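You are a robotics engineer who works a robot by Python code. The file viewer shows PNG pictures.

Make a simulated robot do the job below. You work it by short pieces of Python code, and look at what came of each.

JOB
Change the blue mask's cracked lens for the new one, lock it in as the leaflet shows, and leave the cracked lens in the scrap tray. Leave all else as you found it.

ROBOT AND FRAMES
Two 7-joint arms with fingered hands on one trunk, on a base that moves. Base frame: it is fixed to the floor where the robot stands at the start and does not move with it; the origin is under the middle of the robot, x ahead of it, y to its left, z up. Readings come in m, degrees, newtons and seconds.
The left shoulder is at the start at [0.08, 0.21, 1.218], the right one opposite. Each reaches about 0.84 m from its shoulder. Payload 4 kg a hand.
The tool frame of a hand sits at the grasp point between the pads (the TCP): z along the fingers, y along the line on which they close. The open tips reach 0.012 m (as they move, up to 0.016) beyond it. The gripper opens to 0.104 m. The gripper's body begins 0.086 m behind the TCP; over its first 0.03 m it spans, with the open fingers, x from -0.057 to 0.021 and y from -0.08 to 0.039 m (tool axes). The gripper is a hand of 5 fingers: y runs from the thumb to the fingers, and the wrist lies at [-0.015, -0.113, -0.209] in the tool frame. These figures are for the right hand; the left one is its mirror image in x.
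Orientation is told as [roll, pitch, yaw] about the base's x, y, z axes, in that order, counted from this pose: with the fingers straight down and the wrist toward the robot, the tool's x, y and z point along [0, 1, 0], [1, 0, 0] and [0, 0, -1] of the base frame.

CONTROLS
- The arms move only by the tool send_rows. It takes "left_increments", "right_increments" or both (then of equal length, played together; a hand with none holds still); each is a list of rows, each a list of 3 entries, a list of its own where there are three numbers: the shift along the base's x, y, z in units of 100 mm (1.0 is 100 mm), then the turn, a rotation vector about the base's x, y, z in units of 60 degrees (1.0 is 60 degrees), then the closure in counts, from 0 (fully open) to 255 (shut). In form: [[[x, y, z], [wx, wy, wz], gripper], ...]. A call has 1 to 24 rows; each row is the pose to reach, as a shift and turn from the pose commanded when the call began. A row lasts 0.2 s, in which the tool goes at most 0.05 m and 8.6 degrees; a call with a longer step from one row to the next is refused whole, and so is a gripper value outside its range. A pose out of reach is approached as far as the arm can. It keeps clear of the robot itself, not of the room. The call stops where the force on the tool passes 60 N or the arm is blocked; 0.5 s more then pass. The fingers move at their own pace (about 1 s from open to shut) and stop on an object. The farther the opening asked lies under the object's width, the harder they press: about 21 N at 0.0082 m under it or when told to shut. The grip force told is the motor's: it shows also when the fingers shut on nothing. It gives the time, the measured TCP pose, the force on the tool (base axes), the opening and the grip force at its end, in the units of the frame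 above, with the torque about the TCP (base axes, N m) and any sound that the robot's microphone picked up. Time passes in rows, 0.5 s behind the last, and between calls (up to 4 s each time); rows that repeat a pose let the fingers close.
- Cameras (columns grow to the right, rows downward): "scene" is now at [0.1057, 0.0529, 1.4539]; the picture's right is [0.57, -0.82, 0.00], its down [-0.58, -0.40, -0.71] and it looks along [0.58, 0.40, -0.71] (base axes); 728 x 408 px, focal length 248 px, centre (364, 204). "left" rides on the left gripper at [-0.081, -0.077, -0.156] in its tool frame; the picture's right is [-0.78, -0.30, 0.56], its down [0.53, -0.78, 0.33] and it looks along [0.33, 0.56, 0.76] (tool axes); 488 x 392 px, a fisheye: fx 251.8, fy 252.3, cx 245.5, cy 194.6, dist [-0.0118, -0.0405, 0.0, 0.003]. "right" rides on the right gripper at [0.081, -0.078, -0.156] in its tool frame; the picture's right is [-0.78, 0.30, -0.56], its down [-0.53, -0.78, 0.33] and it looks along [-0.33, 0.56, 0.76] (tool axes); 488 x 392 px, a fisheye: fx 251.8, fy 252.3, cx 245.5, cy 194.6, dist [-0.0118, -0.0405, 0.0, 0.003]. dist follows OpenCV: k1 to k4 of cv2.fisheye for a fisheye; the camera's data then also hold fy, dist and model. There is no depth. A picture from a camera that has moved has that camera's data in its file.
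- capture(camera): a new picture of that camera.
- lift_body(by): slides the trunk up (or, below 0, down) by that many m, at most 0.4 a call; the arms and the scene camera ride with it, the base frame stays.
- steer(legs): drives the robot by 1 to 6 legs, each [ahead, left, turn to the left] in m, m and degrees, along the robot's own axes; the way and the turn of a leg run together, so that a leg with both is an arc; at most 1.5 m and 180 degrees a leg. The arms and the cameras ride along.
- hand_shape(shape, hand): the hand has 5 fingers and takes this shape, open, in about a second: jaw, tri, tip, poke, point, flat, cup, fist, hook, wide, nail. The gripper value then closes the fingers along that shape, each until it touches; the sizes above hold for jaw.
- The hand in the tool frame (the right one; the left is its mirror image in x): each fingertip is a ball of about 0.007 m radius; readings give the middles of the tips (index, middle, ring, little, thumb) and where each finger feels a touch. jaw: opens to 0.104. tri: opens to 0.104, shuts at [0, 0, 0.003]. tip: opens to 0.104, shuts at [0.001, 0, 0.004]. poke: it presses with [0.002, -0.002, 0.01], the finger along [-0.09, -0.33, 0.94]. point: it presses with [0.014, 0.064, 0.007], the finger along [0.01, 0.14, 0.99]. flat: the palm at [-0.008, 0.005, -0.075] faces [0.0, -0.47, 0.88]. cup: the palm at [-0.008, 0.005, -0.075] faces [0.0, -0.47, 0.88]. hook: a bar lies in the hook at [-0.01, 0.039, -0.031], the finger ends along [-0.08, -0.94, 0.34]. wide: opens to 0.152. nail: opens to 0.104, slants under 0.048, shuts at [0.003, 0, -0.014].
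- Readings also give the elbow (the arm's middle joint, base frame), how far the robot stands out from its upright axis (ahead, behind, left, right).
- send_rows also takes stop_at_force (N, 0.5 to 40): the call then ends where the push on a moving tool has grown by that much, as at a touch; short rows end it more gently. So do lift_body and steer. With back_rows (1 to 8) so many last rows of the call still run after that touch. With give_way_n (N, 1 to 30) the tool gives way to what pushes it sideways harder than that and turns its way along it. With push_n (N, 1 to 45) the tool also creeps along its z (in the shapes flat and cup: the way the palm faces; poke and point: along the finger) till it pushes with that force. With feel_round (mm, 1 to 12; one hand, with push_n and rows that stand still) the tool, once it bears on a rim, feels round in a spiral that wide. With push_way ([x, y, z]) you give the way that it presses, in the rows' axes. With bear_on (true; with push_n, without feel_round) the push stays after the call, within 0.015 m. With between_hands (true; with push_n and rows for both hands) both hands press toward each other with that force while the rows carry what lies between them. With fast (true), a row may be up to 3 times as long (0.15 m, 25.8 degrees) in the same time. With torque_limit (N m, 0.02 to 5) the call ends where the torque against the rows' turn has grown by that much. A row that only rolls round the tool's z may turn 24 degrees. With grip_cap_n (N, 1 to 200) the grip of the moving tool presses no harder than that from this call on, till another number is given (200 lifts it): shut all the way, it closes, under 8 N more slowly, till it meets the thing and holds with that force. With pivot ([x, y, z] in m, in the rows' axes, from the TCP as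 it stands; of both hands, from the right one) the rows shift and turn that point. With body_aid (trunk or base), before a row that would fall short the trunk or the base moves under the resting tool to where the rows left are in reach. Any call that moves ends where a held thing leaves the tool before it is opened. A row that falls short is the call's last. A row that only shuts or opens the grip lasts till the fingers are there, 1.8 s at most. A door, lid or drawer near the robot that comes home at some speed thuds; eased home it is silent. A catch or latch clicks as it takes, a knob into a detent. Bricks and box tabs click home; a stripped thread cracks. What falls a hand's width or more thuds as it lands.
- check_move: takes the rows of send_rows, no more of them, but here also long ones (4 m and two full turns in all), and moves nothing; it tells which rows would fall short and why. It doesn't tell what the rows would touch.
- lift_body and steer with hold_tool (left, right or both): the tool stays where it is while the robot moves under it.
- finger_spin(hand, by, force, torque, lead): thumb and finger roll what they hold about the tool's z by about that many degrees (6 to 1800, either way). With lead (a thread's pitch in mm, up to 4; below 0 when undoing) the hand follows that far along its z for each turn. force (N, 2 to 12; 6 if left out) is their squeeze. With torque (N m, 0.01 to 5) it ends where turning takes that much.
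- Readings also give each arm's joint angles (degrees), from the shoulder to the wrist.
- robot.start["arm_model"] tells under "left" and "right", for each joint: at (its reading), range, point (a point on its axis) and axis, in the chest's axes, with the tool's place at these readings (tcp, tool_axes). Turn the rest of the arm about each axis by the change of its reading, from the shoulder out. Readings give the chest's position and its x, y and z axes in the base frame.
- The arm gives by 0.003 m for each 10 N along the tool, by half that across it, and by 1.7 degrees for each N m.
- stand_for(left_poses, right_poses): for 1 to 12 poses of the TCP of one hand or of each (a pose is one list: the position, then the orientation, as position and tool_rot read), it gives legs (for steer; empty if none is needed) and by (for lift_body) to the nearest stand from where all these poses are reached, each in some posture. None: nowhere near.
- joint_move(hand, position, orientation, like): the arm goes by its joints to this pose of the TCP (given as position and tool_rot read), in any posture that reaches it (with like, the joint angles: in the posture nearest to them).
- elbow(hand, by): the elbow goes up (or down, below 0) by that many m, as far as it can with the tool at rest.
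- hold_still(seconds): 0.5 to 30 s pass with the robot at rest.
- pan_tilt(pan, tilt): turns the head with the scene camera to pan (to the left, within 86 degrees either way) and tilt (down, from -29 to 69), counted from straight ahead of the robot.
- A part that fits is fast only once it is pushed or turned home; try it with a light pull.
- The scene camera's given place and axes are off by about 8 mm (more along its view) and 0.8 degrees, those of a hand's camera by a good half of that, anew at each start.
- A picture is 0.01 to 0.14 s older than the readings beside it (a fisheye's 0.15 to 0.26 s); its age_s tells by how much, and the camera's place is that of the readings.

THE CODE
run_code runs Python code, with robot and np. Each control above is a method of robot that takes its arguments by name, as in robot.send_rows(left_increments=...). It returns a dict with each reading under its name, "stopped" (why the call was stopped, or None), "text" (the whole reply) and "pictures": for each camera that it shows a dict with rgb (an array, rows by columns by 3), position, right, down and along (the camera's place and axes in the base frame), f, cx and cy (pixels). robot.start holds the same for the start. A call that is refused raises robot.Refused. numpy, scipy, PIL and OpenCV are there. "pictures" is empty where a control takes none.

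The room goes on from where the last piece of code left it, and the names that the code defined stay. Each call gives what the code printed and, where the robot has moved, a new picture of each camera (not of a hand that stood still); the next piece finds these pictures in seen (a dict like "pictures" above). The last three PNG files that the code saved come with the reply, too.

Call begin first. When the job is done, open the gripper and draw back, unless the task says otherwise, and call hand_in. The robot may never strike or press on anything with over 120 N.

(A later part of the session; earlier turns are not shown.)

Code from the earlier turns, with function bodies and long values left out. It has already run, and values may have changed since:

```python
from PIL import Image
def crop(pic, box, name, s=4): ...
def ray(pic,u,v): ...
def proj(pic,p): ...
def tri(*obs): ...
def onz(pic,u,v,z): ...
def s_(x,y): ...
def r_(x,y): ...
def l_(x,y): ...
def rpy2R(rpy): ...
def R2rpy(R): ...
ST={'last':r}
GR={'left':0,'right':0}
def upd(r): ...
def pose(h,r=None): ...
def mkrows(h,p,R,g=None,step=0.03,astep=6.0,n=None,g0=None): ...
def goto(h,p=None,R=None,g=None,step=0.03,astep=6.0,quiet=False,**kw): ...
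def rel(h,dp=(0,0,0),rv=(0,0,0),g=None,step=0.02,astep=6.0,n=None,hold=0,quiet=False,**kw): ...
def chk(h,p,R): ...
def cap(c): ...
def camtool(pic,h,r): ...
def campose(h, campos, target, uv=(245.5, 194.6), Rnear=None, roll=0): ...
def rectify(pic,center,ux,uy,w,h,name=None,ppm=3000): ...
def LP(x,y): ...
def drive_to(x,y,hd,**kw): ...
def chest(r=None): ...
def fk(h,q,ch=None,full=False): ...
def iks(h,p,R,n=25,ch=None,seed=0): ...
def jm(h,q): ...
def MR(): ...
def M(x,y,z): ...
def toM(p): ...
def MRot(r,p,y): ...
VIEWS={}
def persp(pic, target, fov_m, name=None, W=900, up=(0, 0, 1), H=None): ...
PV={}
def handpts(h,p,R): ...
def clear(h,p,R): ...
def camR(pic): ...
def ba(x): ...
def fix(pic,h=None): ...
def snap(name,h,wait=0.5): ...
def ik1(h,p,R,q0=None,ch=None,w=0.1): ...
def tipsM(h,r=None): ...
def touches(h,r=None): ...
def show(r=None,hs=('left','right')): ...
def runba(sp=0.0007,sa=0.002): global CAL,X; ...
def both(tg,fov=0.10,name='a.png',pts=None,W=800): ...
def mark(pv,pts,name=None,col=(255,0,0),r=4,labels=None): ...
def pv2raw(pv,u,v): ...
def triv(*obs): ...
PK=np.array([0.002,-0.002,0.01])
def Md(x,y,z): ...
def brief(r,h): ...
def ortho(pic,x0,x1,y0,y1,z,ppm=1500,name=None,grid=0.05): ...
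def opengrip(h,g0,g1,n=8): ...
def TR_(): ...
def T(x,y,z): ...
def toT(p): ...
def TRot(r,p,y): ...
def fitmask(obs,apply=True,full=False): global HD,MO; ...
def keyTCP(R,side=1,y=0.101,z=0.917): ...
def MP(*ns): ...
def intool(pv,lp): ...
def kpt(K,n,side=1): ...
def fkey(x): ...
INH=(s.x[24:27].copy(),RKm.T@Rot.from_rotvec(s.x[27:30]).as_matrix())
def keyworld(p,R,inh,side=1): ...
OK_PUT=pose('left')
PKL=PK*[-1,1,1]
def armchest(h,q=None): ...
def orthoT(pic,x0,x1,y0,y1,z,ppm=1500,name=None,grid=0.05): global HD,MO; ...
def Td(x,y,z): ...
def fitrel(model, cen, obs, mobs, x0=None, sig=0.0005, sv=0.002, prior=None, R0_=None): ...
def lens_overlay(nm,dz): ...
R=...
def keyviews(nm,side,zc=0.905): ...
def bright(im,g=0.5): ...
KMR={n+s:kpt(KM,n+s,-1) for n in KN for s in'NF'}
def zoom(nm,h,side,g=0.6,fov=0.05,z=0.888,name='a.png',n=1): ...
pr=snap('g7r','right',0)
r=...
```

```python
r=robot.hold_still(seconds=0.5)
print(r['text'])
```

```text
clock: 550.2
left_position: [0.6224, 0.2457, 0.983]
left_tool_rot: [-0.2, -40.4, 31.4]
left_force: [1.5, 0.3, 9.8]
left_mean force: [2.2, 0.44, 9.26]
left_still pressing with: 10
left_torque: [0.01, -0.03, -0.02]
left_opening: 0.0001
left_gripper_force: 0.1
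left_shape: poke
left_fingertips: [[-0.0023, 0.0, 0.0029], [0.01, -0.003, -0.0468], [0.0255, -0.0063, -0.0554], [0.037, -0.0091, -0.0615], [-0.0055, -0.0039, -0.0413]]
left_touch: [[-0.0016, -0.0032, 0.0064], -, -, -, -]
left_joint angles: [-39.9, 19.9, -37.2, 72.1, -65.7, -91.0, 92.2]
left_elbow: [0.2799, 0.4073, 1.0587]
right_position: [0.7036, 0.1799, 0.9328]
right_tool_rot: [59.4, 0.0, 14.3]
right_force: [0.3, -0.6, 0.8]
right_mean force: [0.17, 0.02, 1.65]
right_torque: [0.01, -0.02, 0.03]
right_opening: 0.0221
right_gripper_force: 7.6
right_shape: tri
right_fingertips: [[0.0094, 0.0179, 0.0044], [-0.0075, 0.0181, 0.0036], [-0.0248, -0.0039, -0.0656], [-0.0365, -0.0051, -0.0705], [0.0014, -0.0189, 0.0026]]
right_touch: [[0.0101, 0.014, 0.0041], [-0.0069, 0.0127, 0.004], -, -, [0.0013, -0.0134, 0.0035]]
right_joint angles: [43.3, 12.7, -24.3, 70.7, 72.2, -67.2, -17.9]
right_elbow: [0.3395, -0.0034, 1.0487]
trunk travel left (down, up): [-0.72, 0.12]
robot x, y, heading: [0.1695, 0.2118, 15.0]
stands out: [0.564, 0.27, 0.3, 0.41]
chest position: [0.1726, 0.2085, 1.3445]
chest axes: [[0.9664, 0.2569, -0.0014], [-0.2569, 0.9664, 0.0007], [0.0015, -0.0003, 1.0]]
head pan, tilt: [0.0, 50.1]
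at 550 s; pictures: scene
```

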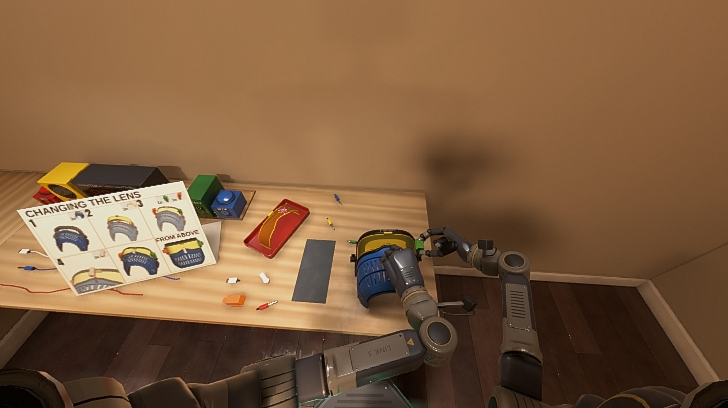

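```python
zoom('gA','left',-1,0.5,fov=0.07,z=0.895,name='a.png',n=4)
zoom('gB','right',-1,0.5,fov=0.09,z=0.90,name='b.png',n=4)
Image.fromarray(VIEWS['gA']['rgb']).resize((976,784)).save('c.png')
print(toM(VIEWS['gA']['position']),toM(VIEWS['gB']['position']))
print(KMR)
```

```text
[-0.1845 -0.1328  1.0548] [-0.0808 -0.1862  1.0844]
{'ON': array([-0.0124698 , -0.10996961,  0.92954265]), 'OF': array([ 0.0124698 , -0.10996961,  0.92954265]), 'BN': array([-0.01243287, -0.11125406,  0.8831783 ]), 'BF': array([ 0.01243287, -0.11125406,  0.8831783 ]), 'rgN': array([-0.0168209 , -0.08805154,  0.93476224]), 'rgF': array([ 0.0168209 , -0.08805154,  0.93476224]), 'ptN': array([-0.01676118, -0.08415812,  0.9307967 ]), 'ptF': array([ 0.01676118, -0.08415812,  0.9307967 ]), 'pbN': array([-0.01654216, -0.09244551,  0.89903478]), 'pbF': array([ 0.01654216, -0.09244551,  0.89903478]), 'biN': array([-0.01235733, -0.09844735,  0.8829611 ]), 'biF': array([ 0.01235733, -0.09844735,  0.8829611 ]), 'tiN': array([-0.00641898, -0.10348224,  0.86839656]), 'tiF': array([ 0.00641898, -0.10348224,  0.86839656]), 'toN': array([-0.00640918, -0.10797609,  0.86839182]), 'toF': array([ 0.00640918, -0.10797609,  0.86839182])}
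at 551 s; pictures: scene, a.png, b.png, c.png
```

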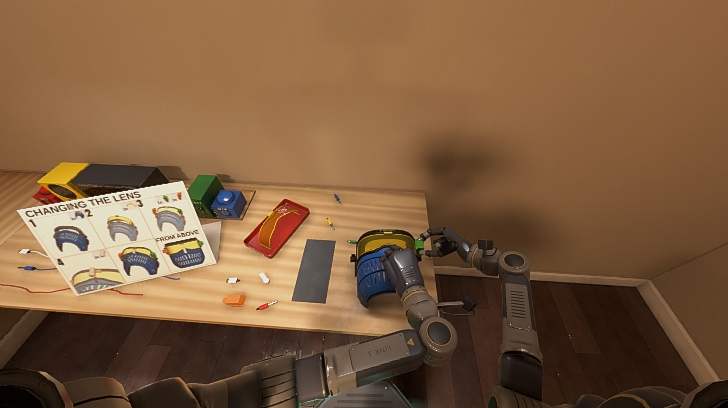

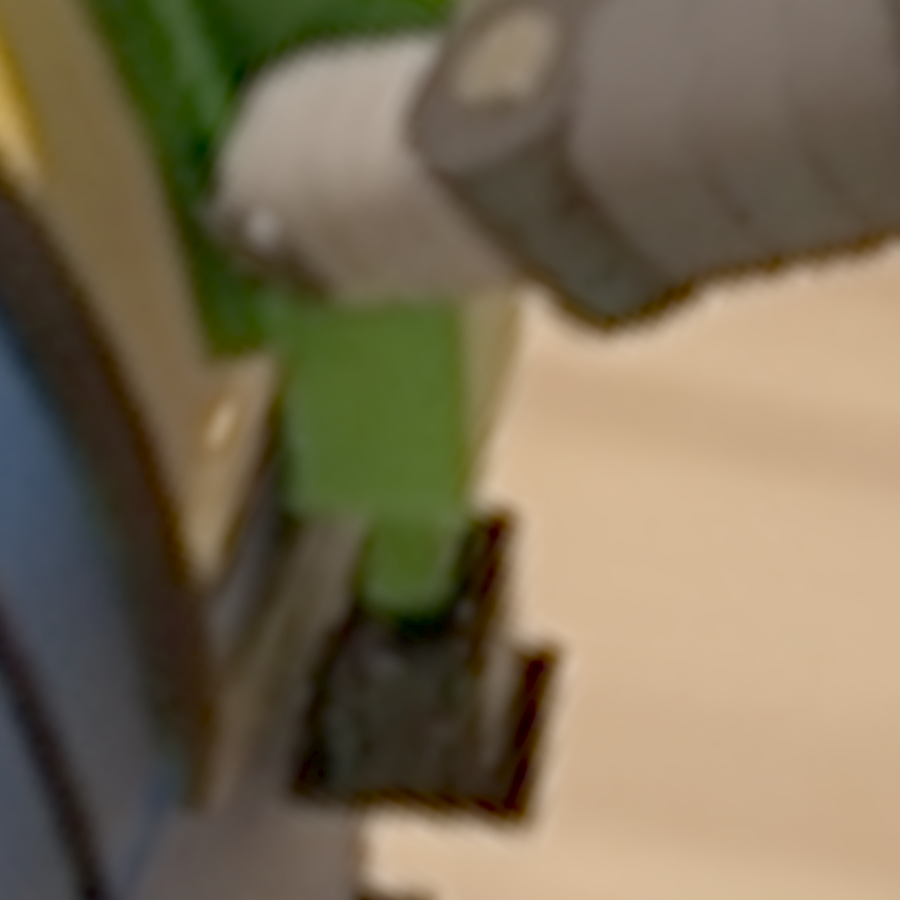

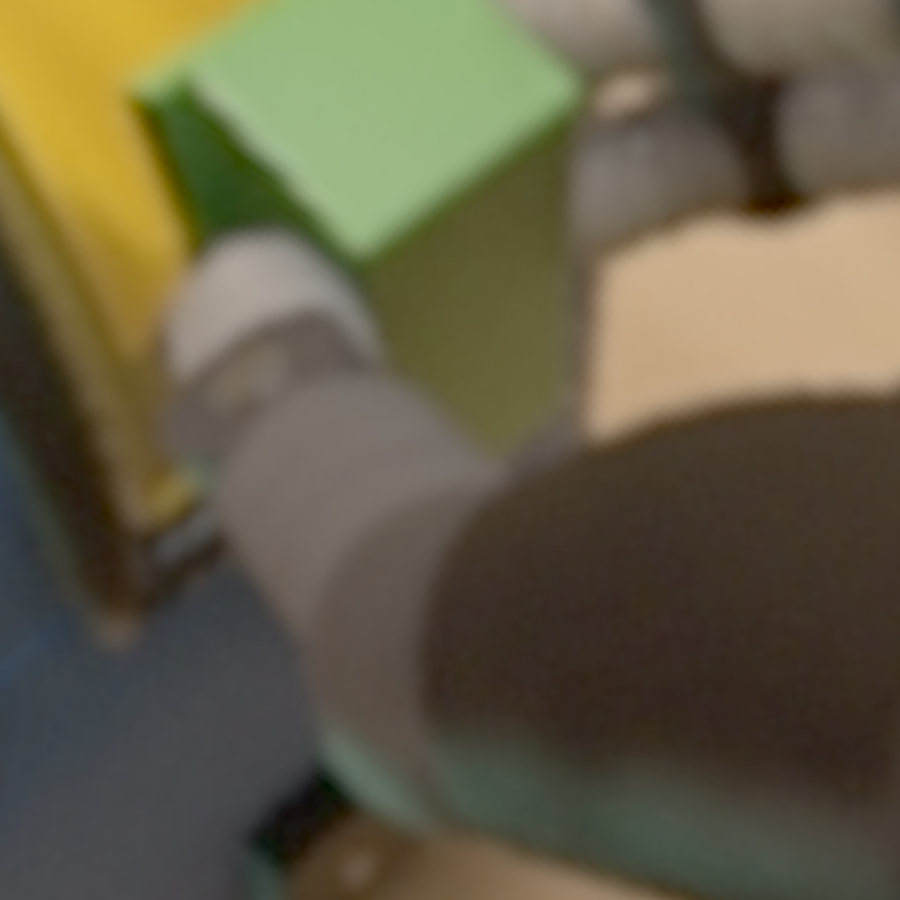

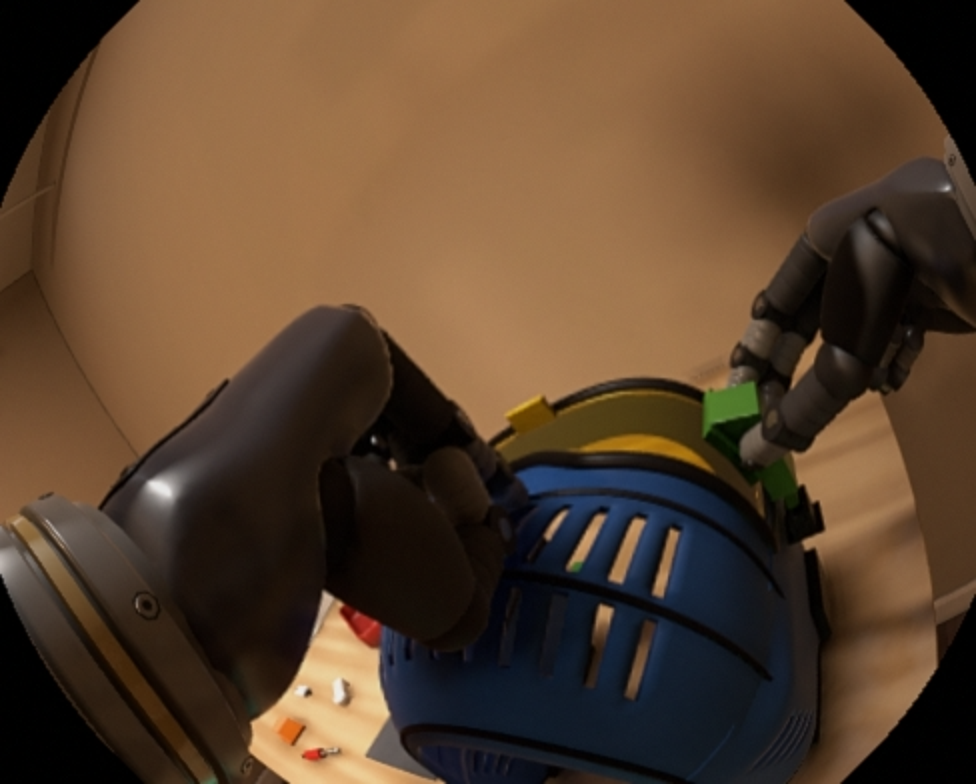

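```python
def avg(h,n=8,nm='avg'):
    ims=[]
    for i in range(n):
        p=snap(nm,h,0.5 if i%3==0 else 0);ims.append(p['rgb'].astype(float))
    p=dict(p);p['rgb']=np.clip(np.mean(ims,0),0,255).astype(np.uint8);p['raw']=np.mean(ims,0);VIEWS[nm]=p;return p
pA=avg('left',8,'rim0')
r=rel('right',(0,0,0.013),n=4,hold=2,quiet=True);brief(r,'right')
pB=avg('left',8,'bare0')
def zz(p,side=-1,fov=0.04,z=0.884,g=0.45,W=600):
    q=dict(p);q['rgb']=(255*np.clip(p['raw']/255,0,1)**g).astype(np.uint8)
    return persp(q,M(0,side*0.104,z),fov,None,W)
a=zz(pA);b=zz(pB)
Image.fromarray(np.hstack([a['rgb'],b['rgb']])).save('a.png')
```

```text
M [ 0.0031 -0.1034  0.9457] F [ 0.1  0.1 -0.2] T [ 0.02 -0.03 -0.01] open 0.0221 gf 8.5 | other [-0.059  -0.0188  0.9802] [-0.1 -0.8  9.7]  
at 556 s; pictures: scene, right, a.png
```

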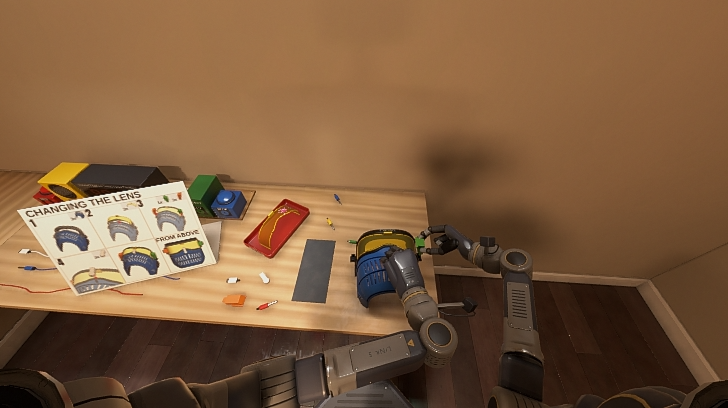

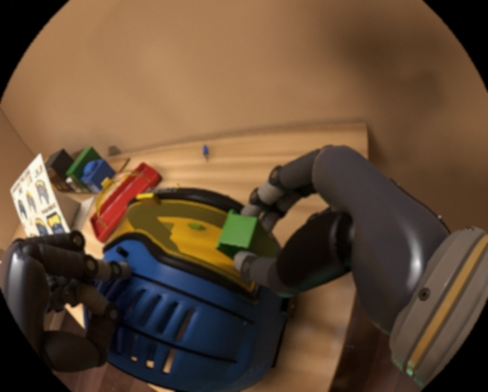

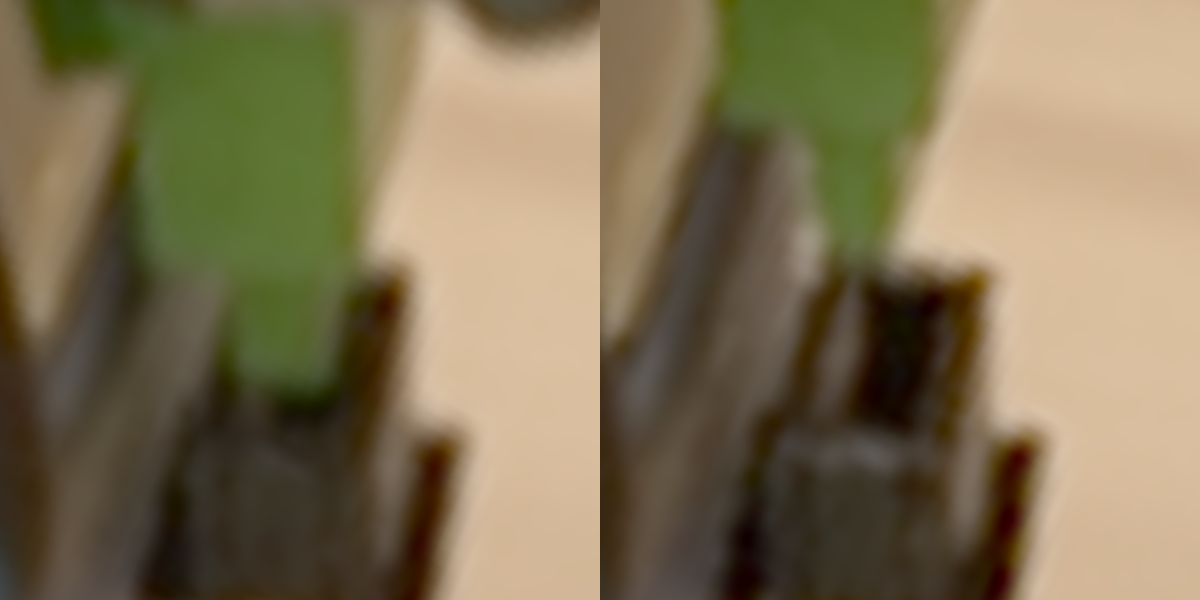

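```python
def servo(h,tgt,it=3,tol=0.0004,zfree=True):
    for i in range(it):
        p=np.array(ST['last'][h+'_position']);e=np.array(tgt)-p
        if np.abs(e).max()<tol: break
        r=rel(h,e,n=max(1,int(np.ceil(np.linalg.norm(e)/0.004))),hold=2,quiet=True)
    return ST['last']
r=servo('right',M(-0.0001,-0.1034,0.9400));brief(r,'right')
r=servo('right',M(-0.0001,-0.1034,0.9350),it=2);brief(r,'right')
pA=avg('left',6,'rim1');a=zz(pA)
Image.fromarray(np.hstack([a['rgb'],b['rgb']])).save('a.png')
```

```text
M [ 0.0008 -0.1042  0.9396] F [-0.3 -0.2 -0.1] T [-0.02  0.01  0.01] open 0.0221 gf 7.8 | other [-0.0589 -0.0188  0.9802] [-0.5 -0.5  9.9]  
M [ 0.0008 -0.1038  0.935 ] F [ 0.1 -0.1 -0.1] T [-0.03 -0.    0.01] open 0.0221 gf 8.0 | other [-0.0589 -0.0188  0.9802] [-0.3 -0.6  9.7]
at 561 s; pictures: scene, right, a.png
```

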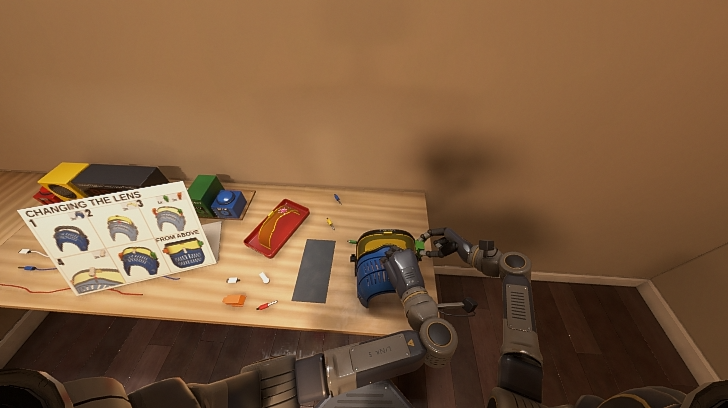

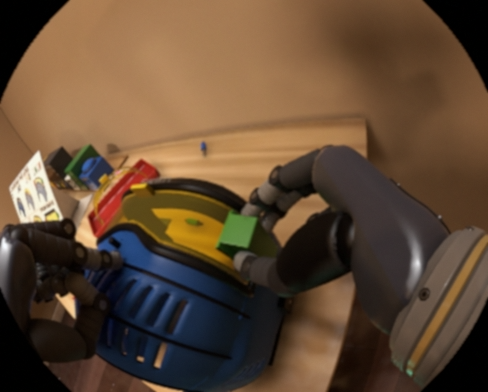

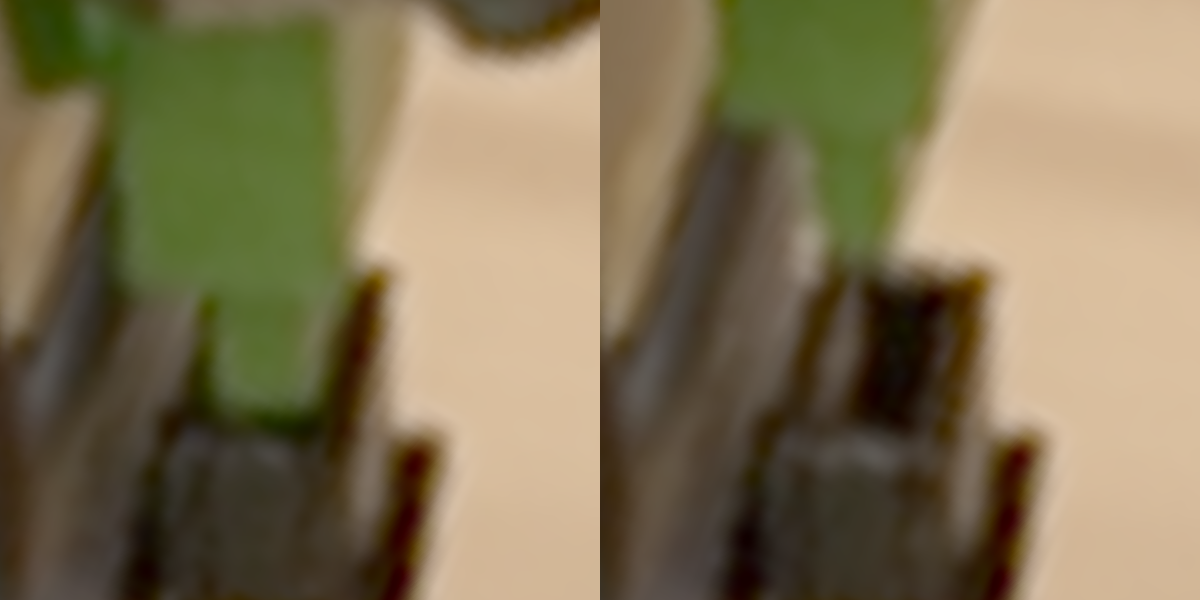

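```python
def desc(h,n=8,dz=0.0012,fmax=1.8,zmin=0.0):
    for i in range(n):
        r=rel(h,(0,0,-dz),n=1,hold=2,quiet=True);f=brief(r,h)
        if f[2]>fmax or r[h+'_position'][2]<zmin: break
    return r
r=desc('right',6)
pA=avg('left',6,'rim2');a=zz(pA)
Image.fromarray(np.hstack([a['rgb'],b['rgb']])).save('a.png')
```

```text
M [-0.0011 -0.1035  0.9344] F [ 0.2 -0.2 -0. ] T [-0.01  0.02  0.06] open 0.0221 gf 8.0 | other [-0.0589 -0.0188  0.9802] [-0.3 -0.9  9.8]  
M [-0.0003 -0.1032  0.9337] F [ 0.  -0.3  0.7] T [ 0.01 -0.    0.01] open 0.0219 gf 7.5 | other [-0.059  -0.0188  0.9802] [-0.5 -0.7 10. ]  
M [ 0.0003 -0.1045  0.9326] F [ 1.  -0.1  2.8] T [ 0.01  0.01 -0.01] open 0.0223 gf 8.3 | other [-0.059  -0.0188  0.9802] [-0.5 -1.   9.7]
at 564 s; pictures: scene, a.png
```

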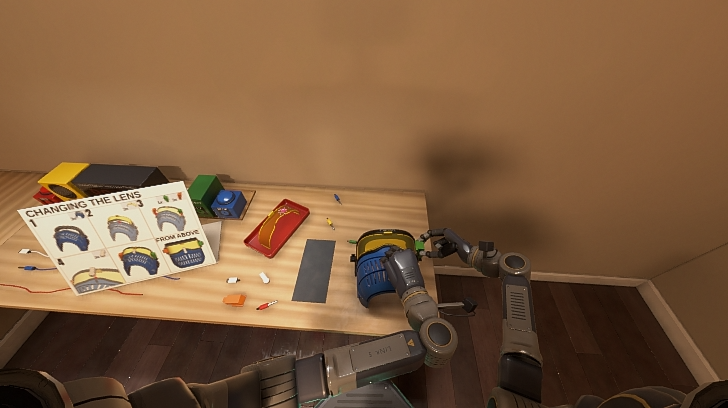

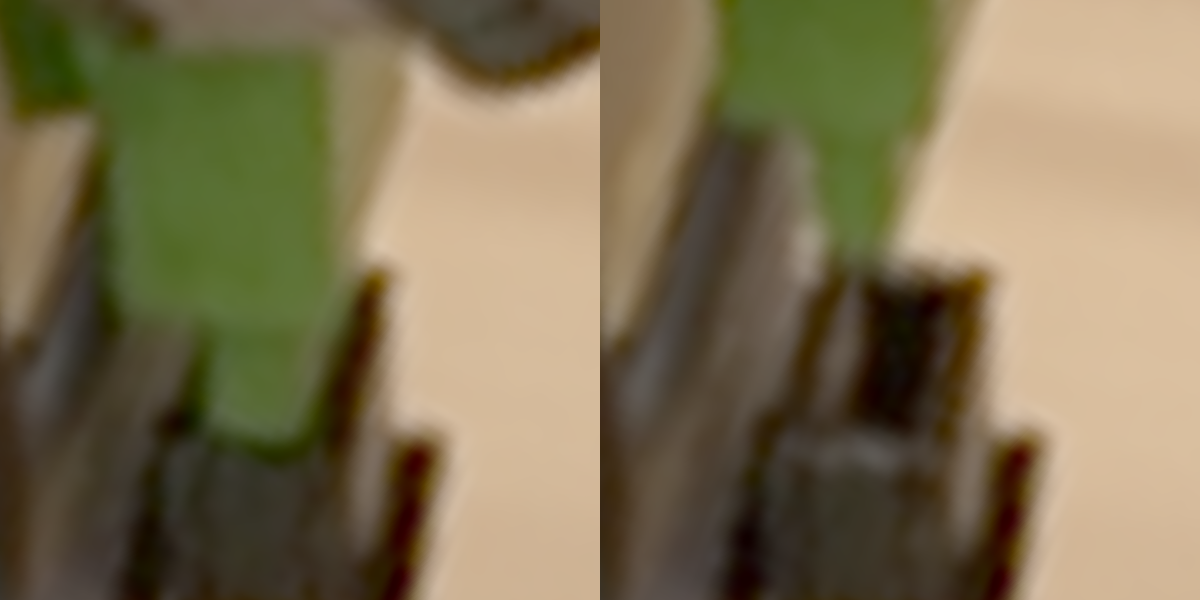

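```python
r=rel('right',(0,0,0.004),n=2,hold=1,quiet=True)
r=rel('right',Md(0.0023,0,0),n=1,hold=2,quiet=True);brief(r,'right')
r=desc('right',6)
pA=avg('left',6,'rim3');a=zz(pA)
Image.fromarray(np.hstack([a['rgb'],b['rgb']])).save('a.png')
```

```text
M [ 0.0019 -0.1039  0.9347] F [-0.1 -0.1 -0.3] T [-0.01  0.01  0.01] open 0.0221 gf 7.6 | other [-0.0589 -0.0188  0.9802] [-0.3 -0.5  9.5]  
M [ 0.0014 -0.1034  0.933 ] F [-0.3  0.2  0.1] T [ 0.02 -0.01  0.01] open 0.0216 gf 8.0 | other [-0.0589 -0.0188  0.9802] [-0.8 -0.5  9.8]  
M [ 0.0018 -0.1036  0.9325] F [-0.2 -0.   0.4] T [ 0.01 -0.   -0.03] open 0.0218 gf 8.3 | other [-0.059  -0.0188  0.9802] [-0.1 -0.2  9.5]  
M [ 0.0016 -0.1034  0.9326] F [0.1 0.4 3.4] T [ 0.03 -0.01 -0.02] open 0.0218 gf 8.1 | other [-0.059  -0.0188  0.9802] [-0.  -0.7  9.8]
at 569 s; pictures: scene, a.png
```

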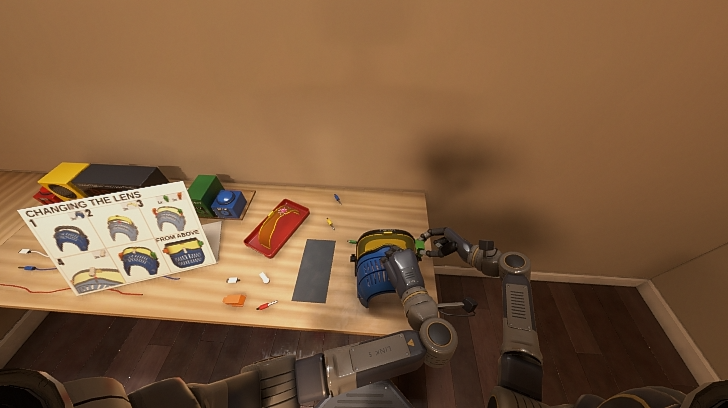

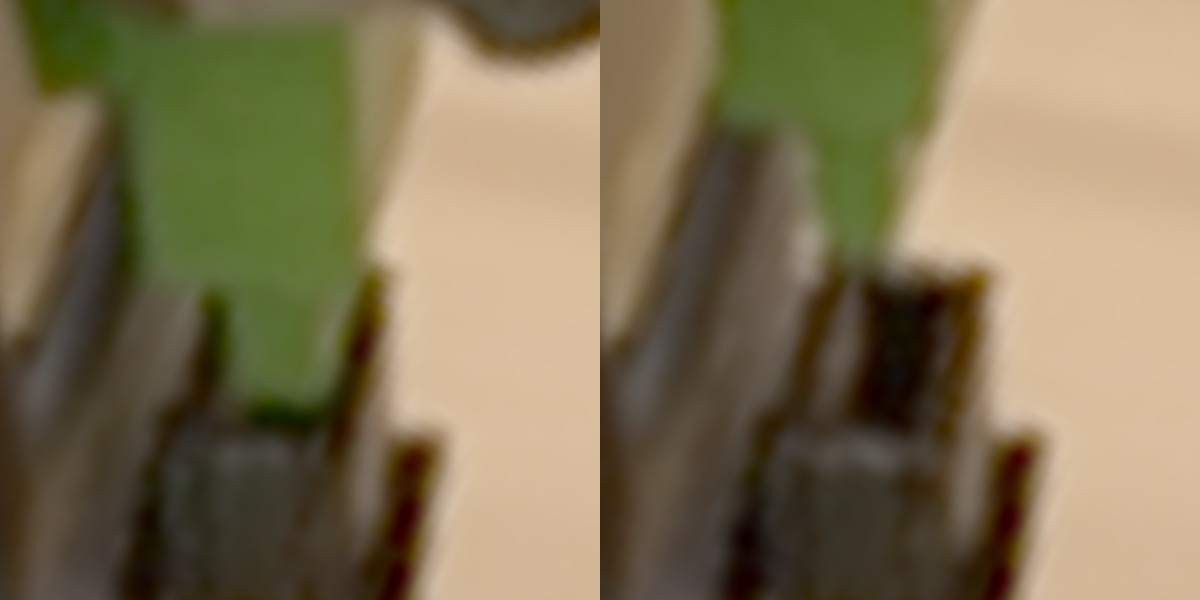

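```python
r=rel('right',(0,0,0.004),n=2,hold=1,quiet=True)
r=rel('right',Md(-0.0007,0.0011,0),n=1,hold=2,quiet=True);brief(r,'right')
r=desc('right',7)
pA=avg('left',6,'rim4');a=zz(pA)
Image.fromarray(np.hstack([a['rgb'],b['rgb']])).save('a.png')
```

```text
M [ 0.0014 -0.1017  0.9356] F [ 0.3 -0.   0.1] T [ 0.03 -0.03  0.  ] open 0.0223 gf 8.2 | other [-0.0588 -0.0187  0.9802] [ 0.2 -0.2  9.5]  
M [ 0.0024 -0.1017  0.9342] F [ 0.5 -0.  -0. ] T [0.02 0.04 0.01] open 0.0222 gf 8.0 | other [-0.0588 -0.0188  0.9802] [-0.5 -0.9  9.5]  
M [ 0.0004 -0.1025  0.9342] F [-0.1 -0.   0.1] T [0.02 0.02 0.  ] open 0.0222 gf 7.9 | other [-0.059  -0.0188  0.9801] [-0.5 -0.8  9.4]  
M [ 0.0023 -0.1019  0.9327] F [0.2 0.4 2.8] T [-0.02 -0.    0.02] open 0.0223 gf 7.9 | other [-0.059  -0.0188  0.9801] [-0.2 -0.8  9.6]
at 574 s; pictures: scene, a.png
```

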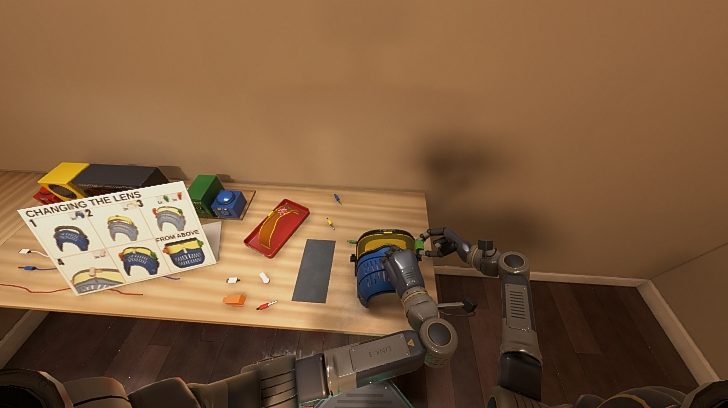

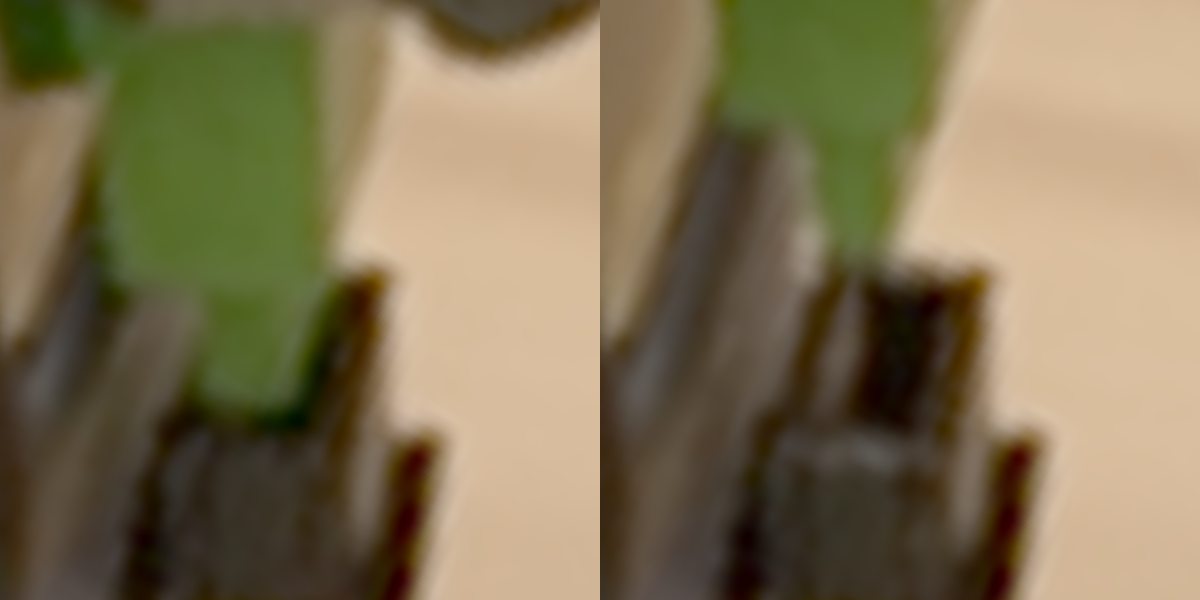

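```python
def slide(h,pts,push=1.3,**kw):
    rows=[[(Md(x,y,0)*10).tolist(),[0,0,0],int(GR[h])] for x,y in pts]
    r=upd(robot.send_rows(**{h+'_increments':rows},push_n=push,push_way=[0,0,-1],**kw));brief(r,h);return r
pts=[(0,0)]*3+[(0,-0.00015*(i+1)) for i in range(14)]+[(0,-0.0021)]*3
r=slide('right',pts,1.3,grip_cap_n=12)
pA=avg('left',6,'rim5');a=zz(pA)
Image.fromarray(np.hstack([a['rgb'],b['rgb']])).save('a.png')
```

```text
M [ 0.0007 -0.1041  0.929 ] F [-0.1  0.4 -0.2] T [ 0.01  0.01 -0.04] open 0.0221 gf 12.4 | other [-0.0588 -0.0187  0.9802] [-0.1 -1.1 10. ]
at 579 s; pictures: scene, right, a.png
```

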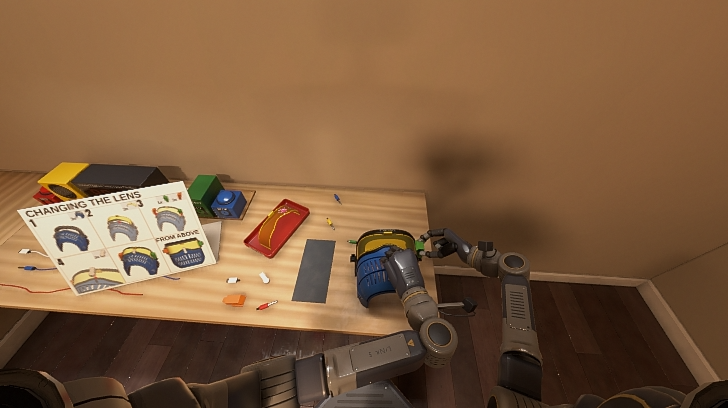

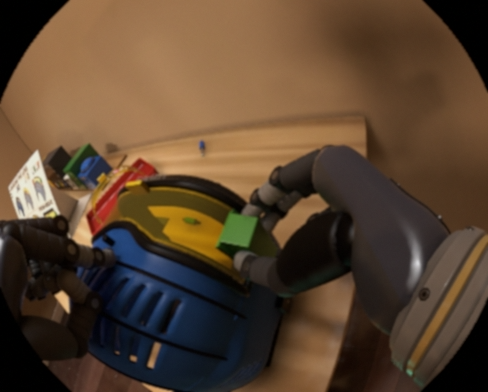

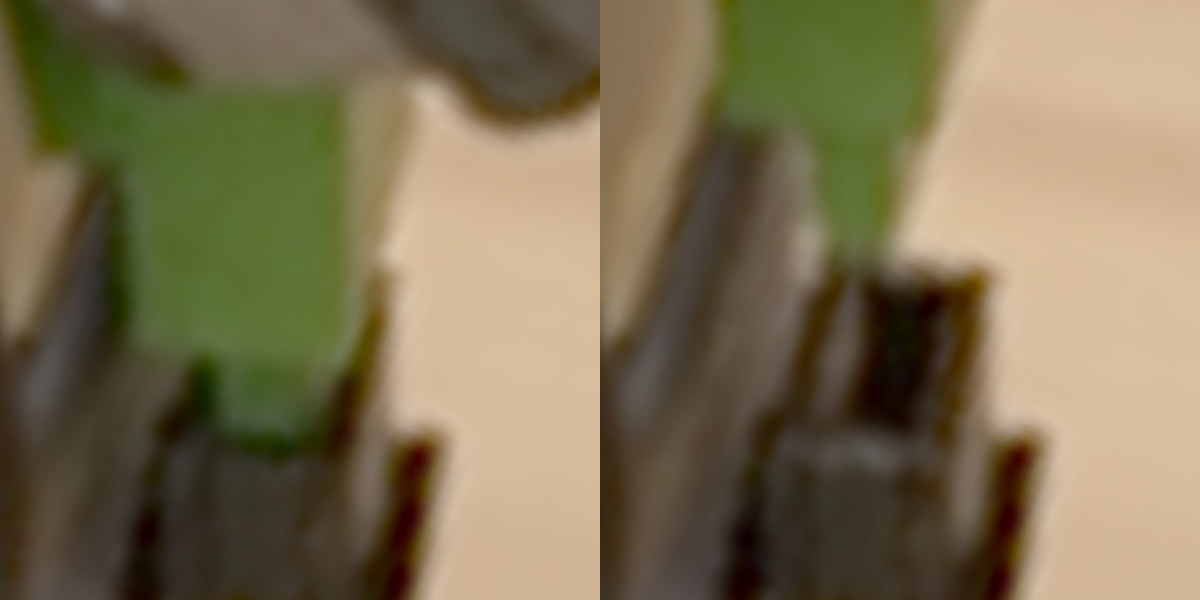

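```python
r=rel('right',(0,0,0),n=1,hold=2,quiet=True,grip_cap_n=17);brief(r,'right')
r=desc('right',10,dz=0.0015,fmax=6)
pA=avg('left',4,'rim6');a=zz(pA,fov=0.06,z=0.895)
Image.fromarray(a['rgb']).save('a.png')
```

```text
M [ 0.0005 -0.1043  0.9289] F [-0.5  0.2 -0. ] T [-0.01  0.01 -0.03] open 0.0215 gf 16.6 | other [-0.0589 -0.0188  0.9801] [-0.4 -1.1  9.3]  
M [ 0.0004 -0.1044  0.9271] F [-0.5  0.9  0.1] T [0.02 0.02 0.02] open 0.0214 gf 16.7 | other [-0.0589 -0.0188  0.9801] [-0.2 -1.   9.8]  
M [ 0.0006 -0.1044  0.924 ] F [-0.2  0.4  0.1] T [ 0.05 -0.02 -0.01] open 0.0214 gf 16.9 | other [-0.0589 -0.0188  0.9801] [-0.5 -0.7  9.6]  
M [ 0.0016 -0.1051  0.9234] F [-0.2  0.6 -0.2] T [ 0.02  0.01 -0.02] open 0.0214 gf 17.2 | other [-0.0589 -0.0188  0.9801] [-0.3 -0.5  9.5]  
M [ 0.0015 -0.1049  0.9236] F [-0.5  0.7  0.1] T [ 0.    0.04 -0.01] open 0.0214 gf 17.4 | other [-0.0589 -0.0188  0.9801] [-0.3 -1.   9.5]  
M [ 0.002  -0.1038  0.9209] F [-1.1  0.3  0.1] T [0.01 0.03 0.  ] open 0.0214 gf 16.9 | other [-0.0589 -0.0188  0.9801] [ 0.1 -0.5  9.4]  
M [ 0.0007 -0.1051  0.9209] F [-0.3 -0.1  0. ] T [ 0.01 -0.    0.02] open 0.0211 gf 16.8 | other [-0.0588 -0.0187  0.9802] [-0.2 -0.4 10.2]  
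M [ 0.0016 -0.1043  0.9191] F [-0.6 -0.6  2. ] T [ 0.04 -0.02  0.03] open 0.0211 gf 17.2 | other [-0.0589 -0.0188  0.9802] [ 0.2 -0.7  9.2]  
M [ 0.0007 -0.1047  0.9195] F [-1.9 -1.2  5.7] T [ 0.08 -0.01  0.04] open 0.0211 gf 16.9 | other [-0.059  -0.0188  0.9802] [ 0.7 -0.8  9.4] {'heard': 'snap'} 
M [ 0.0005 -0.105   0.9191] F [-2.4 -0.2  8.2] T [ 0.06 -0.06  0.  ] open 0.0205 gf 16.9 | other [-0.0591 -0.0187  0.9802] [ 1.1 -0.8  9.1]
at 587 s; pictures: scene, right, a.png
```

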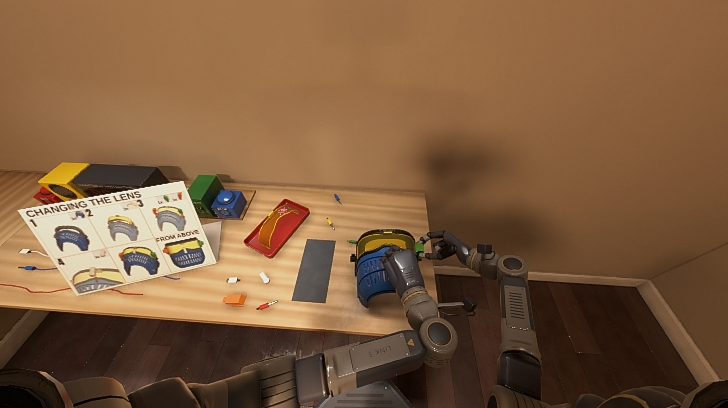

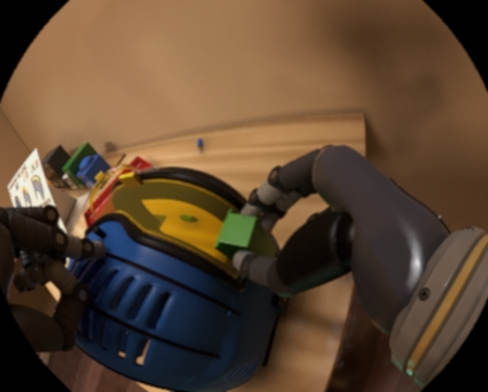

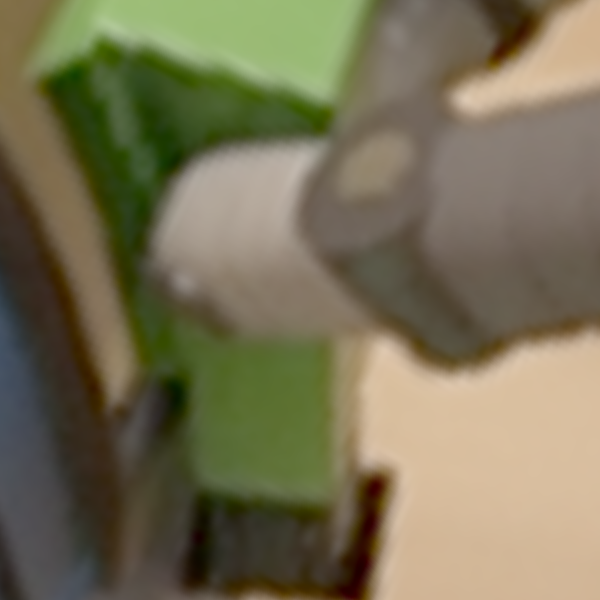

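```python
for i in range(9):
    r=rel('right',(0,0,0.0009),n=1,hold=2,quiet=True);f=brief(r,'right')
    if f[2]<-2.5: break
```

```text
M [ 0.0007 -0.1051  0.9193] F [-1.9 -1.3  7.3] T [ 0.03 -0.01  0.01] open 0.0203 gf 16.8 | other [-0.0591 -0.0187  0.9802] [ 0.6 -0.5  9.5]  
M [ 0.0009 -0.105   0.9196] F [-2.7 -1.5  4.7] T [ 0.05 -0.01  0.  ] open 0.0202 gf 16.5 | other [-0.059  -0.0188  0.9802] [ 0.6 -0.1  9.2]  
M [ 0.0009 -0.105   0.9196] F [-2.5 -1.6  4.7] T [ 0.05 -0.01  0.01] open 0.0202 gf 17.3 | other [-0.059  -0.0188  0.9802] [ 0.5 -0.6  9.5]  
M [ 0.0004 -0.1051  0.92  ] F [-1.8 -1.6  3.1] T [ 0.02 -0.02 -0.07] open 0.0202 gf 16.2 | other [-0.0588 -0.0188  0.9802] [-0.4 -0.2  9.5]  
M [ 0.0004 -0.1051  0.92  ] F [-2.6 -1.7  2.3] T [ 0.01  0.03 -0.07] open 0.0203 gf 17.2 | other [-0.059  -0.0189  0.9801] [-0.1 -0.2  9.3]  
M [ 0.0006 -0.1054  0.9192] F [-2.3 -1.8  0.6] T [ 0.03 -0.01 -0.07] open 0.0205 gf 17.2 | other [-0.0589 -0.0189  0.9801] [-0.6  0.1  9.9]  
M [ 0.0006 -0.1053  0.9195] F [-2.6 -1.8 -1.8] T [ 0.03  0.05 -0.05] open 0.0205 gf 17.3 | other [-0.0588 -0.0188  0.9801] [-0.4  0.   9.5]  
M [ 0.001  -0.1028  0.9201] F [-0.8 -1.4 -4.9] T [ 0.01  0.01 -0.07] open 0.0206 gf 17.2 | other [-0.0582 -0.0187  0.9801] [-0.2 -0.   9.8]
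at 593 s; pictures: scene
```

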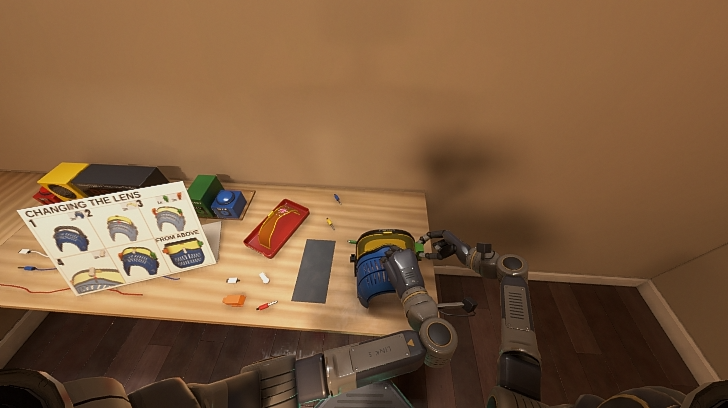

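```python
r=rel('right',(0,0,-0.0022),n=2,hold=2,quiet=True);brief(r,'right')
r=opengrip('right',205,125,10);brief(r,'right');print(r['right_touch'])
p,R=pose('right')
r=rel('right',-R[:,2]*0.05,step=0.008,quiet=True);brief(r,'right')
pA=avg('left',3,'g_in');a=zz(pA,fov=0.10,z=0.905,g=0.6,W=800)
Image.fromarray(a['rgb']).save('a.png')
print(OK_PUT,INH)
```

```text
M [ 0.0011 -0.1027  0.9197] F [ 0.9 -1.  -1.2] T [ 0.03 -0.08 -0.01] open 0.0205 gf 16.6 | other [-0.0583 -0.0185  0.98  ] [ 0.8 -0.1  9.4]  
M [ 0.0022 -0.1036  0.9199] F [ 0.2 -0.2  0.1] T [ 0.01 -0.    0.03] open 0.0522 gf 0.0 | other [-0.0583 -0.0185  0.98  ] [ 0.9 -0.3  9.4]  
Traceback (most recent call last):
  File "code111", line 2, in <module>
    r=opengrip('right',205,125,10);brief(r,'right');print(r['right_touch'])
                                                          ~^^^^^^^^^^^^^^^
KeyError: 'right_touch'
at 597 s; pictures: scene, right
```

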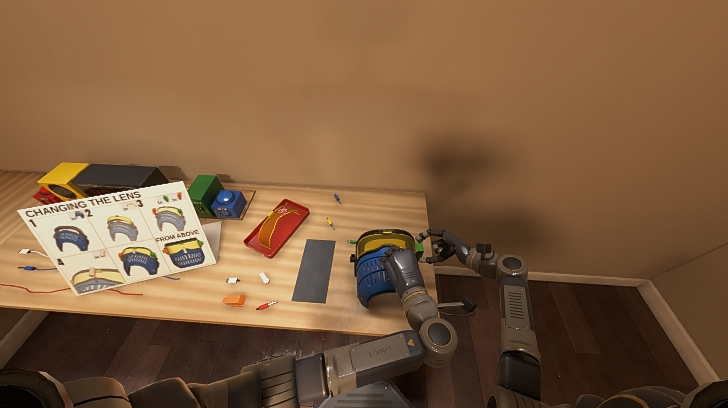

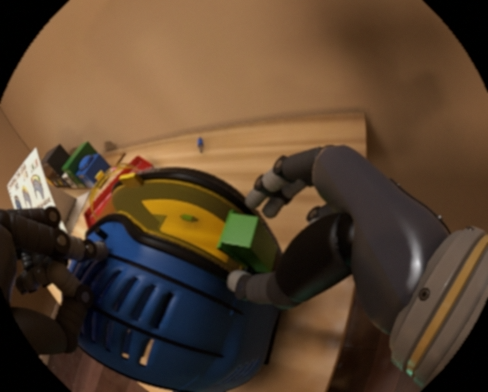

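```python
p,R=pose('right')
r=rel('right',-R[:,2]*0.06,step=0.008,quiet=True);brief(r,'right')
pA=avg('left',3,'g_in');a=zz(pA,fov=0.10,z=0.905,g=0.6,W=800)
Image.fromarray(a['rgb']).save('a.png')
pR=avg('right',3,'g_inR');a2=zz(pR,fov=0.10,z=0.905,g=0.6,W=800)
Image.fromarray(a2['rgb']).save('b.png')
print(OK_PUT,INH)
print(PK,PKL)
```

```text
M [ 0.0002 -0.1546  0.9489] F [ 0.7 -1.2  0. ] T [0.   0.   0.01] open 0.0526 gf 0.0 | other [-0.0572 -0.0177  0.9804] [ 2.3 -0.  10.3]  
(array([0.4468, 0.6966, 0.7978]), array([[-0.2531789 ,  0.9673899 , -0.00756439],
       [ 0.91920632,  0.24299155,  0.30986263],
       [ 0.30159606,  0.07149744, -0.95075125]])) (array([0.00165989, 0.00010283, 0.00104805]), array([[-0.05417558,  0.5287644 , -0.8470379 ],
       [ 0.99732025,  0.07042184, -0.01982655],
       [ 0.04916639, -0.84584217, -0.53116259]]))
[ 0.002 -0.002  0.01 ] [-0.002 -0.002  0.01 ]
at 600 s; pictures: scene, right, a.png, b.png
```

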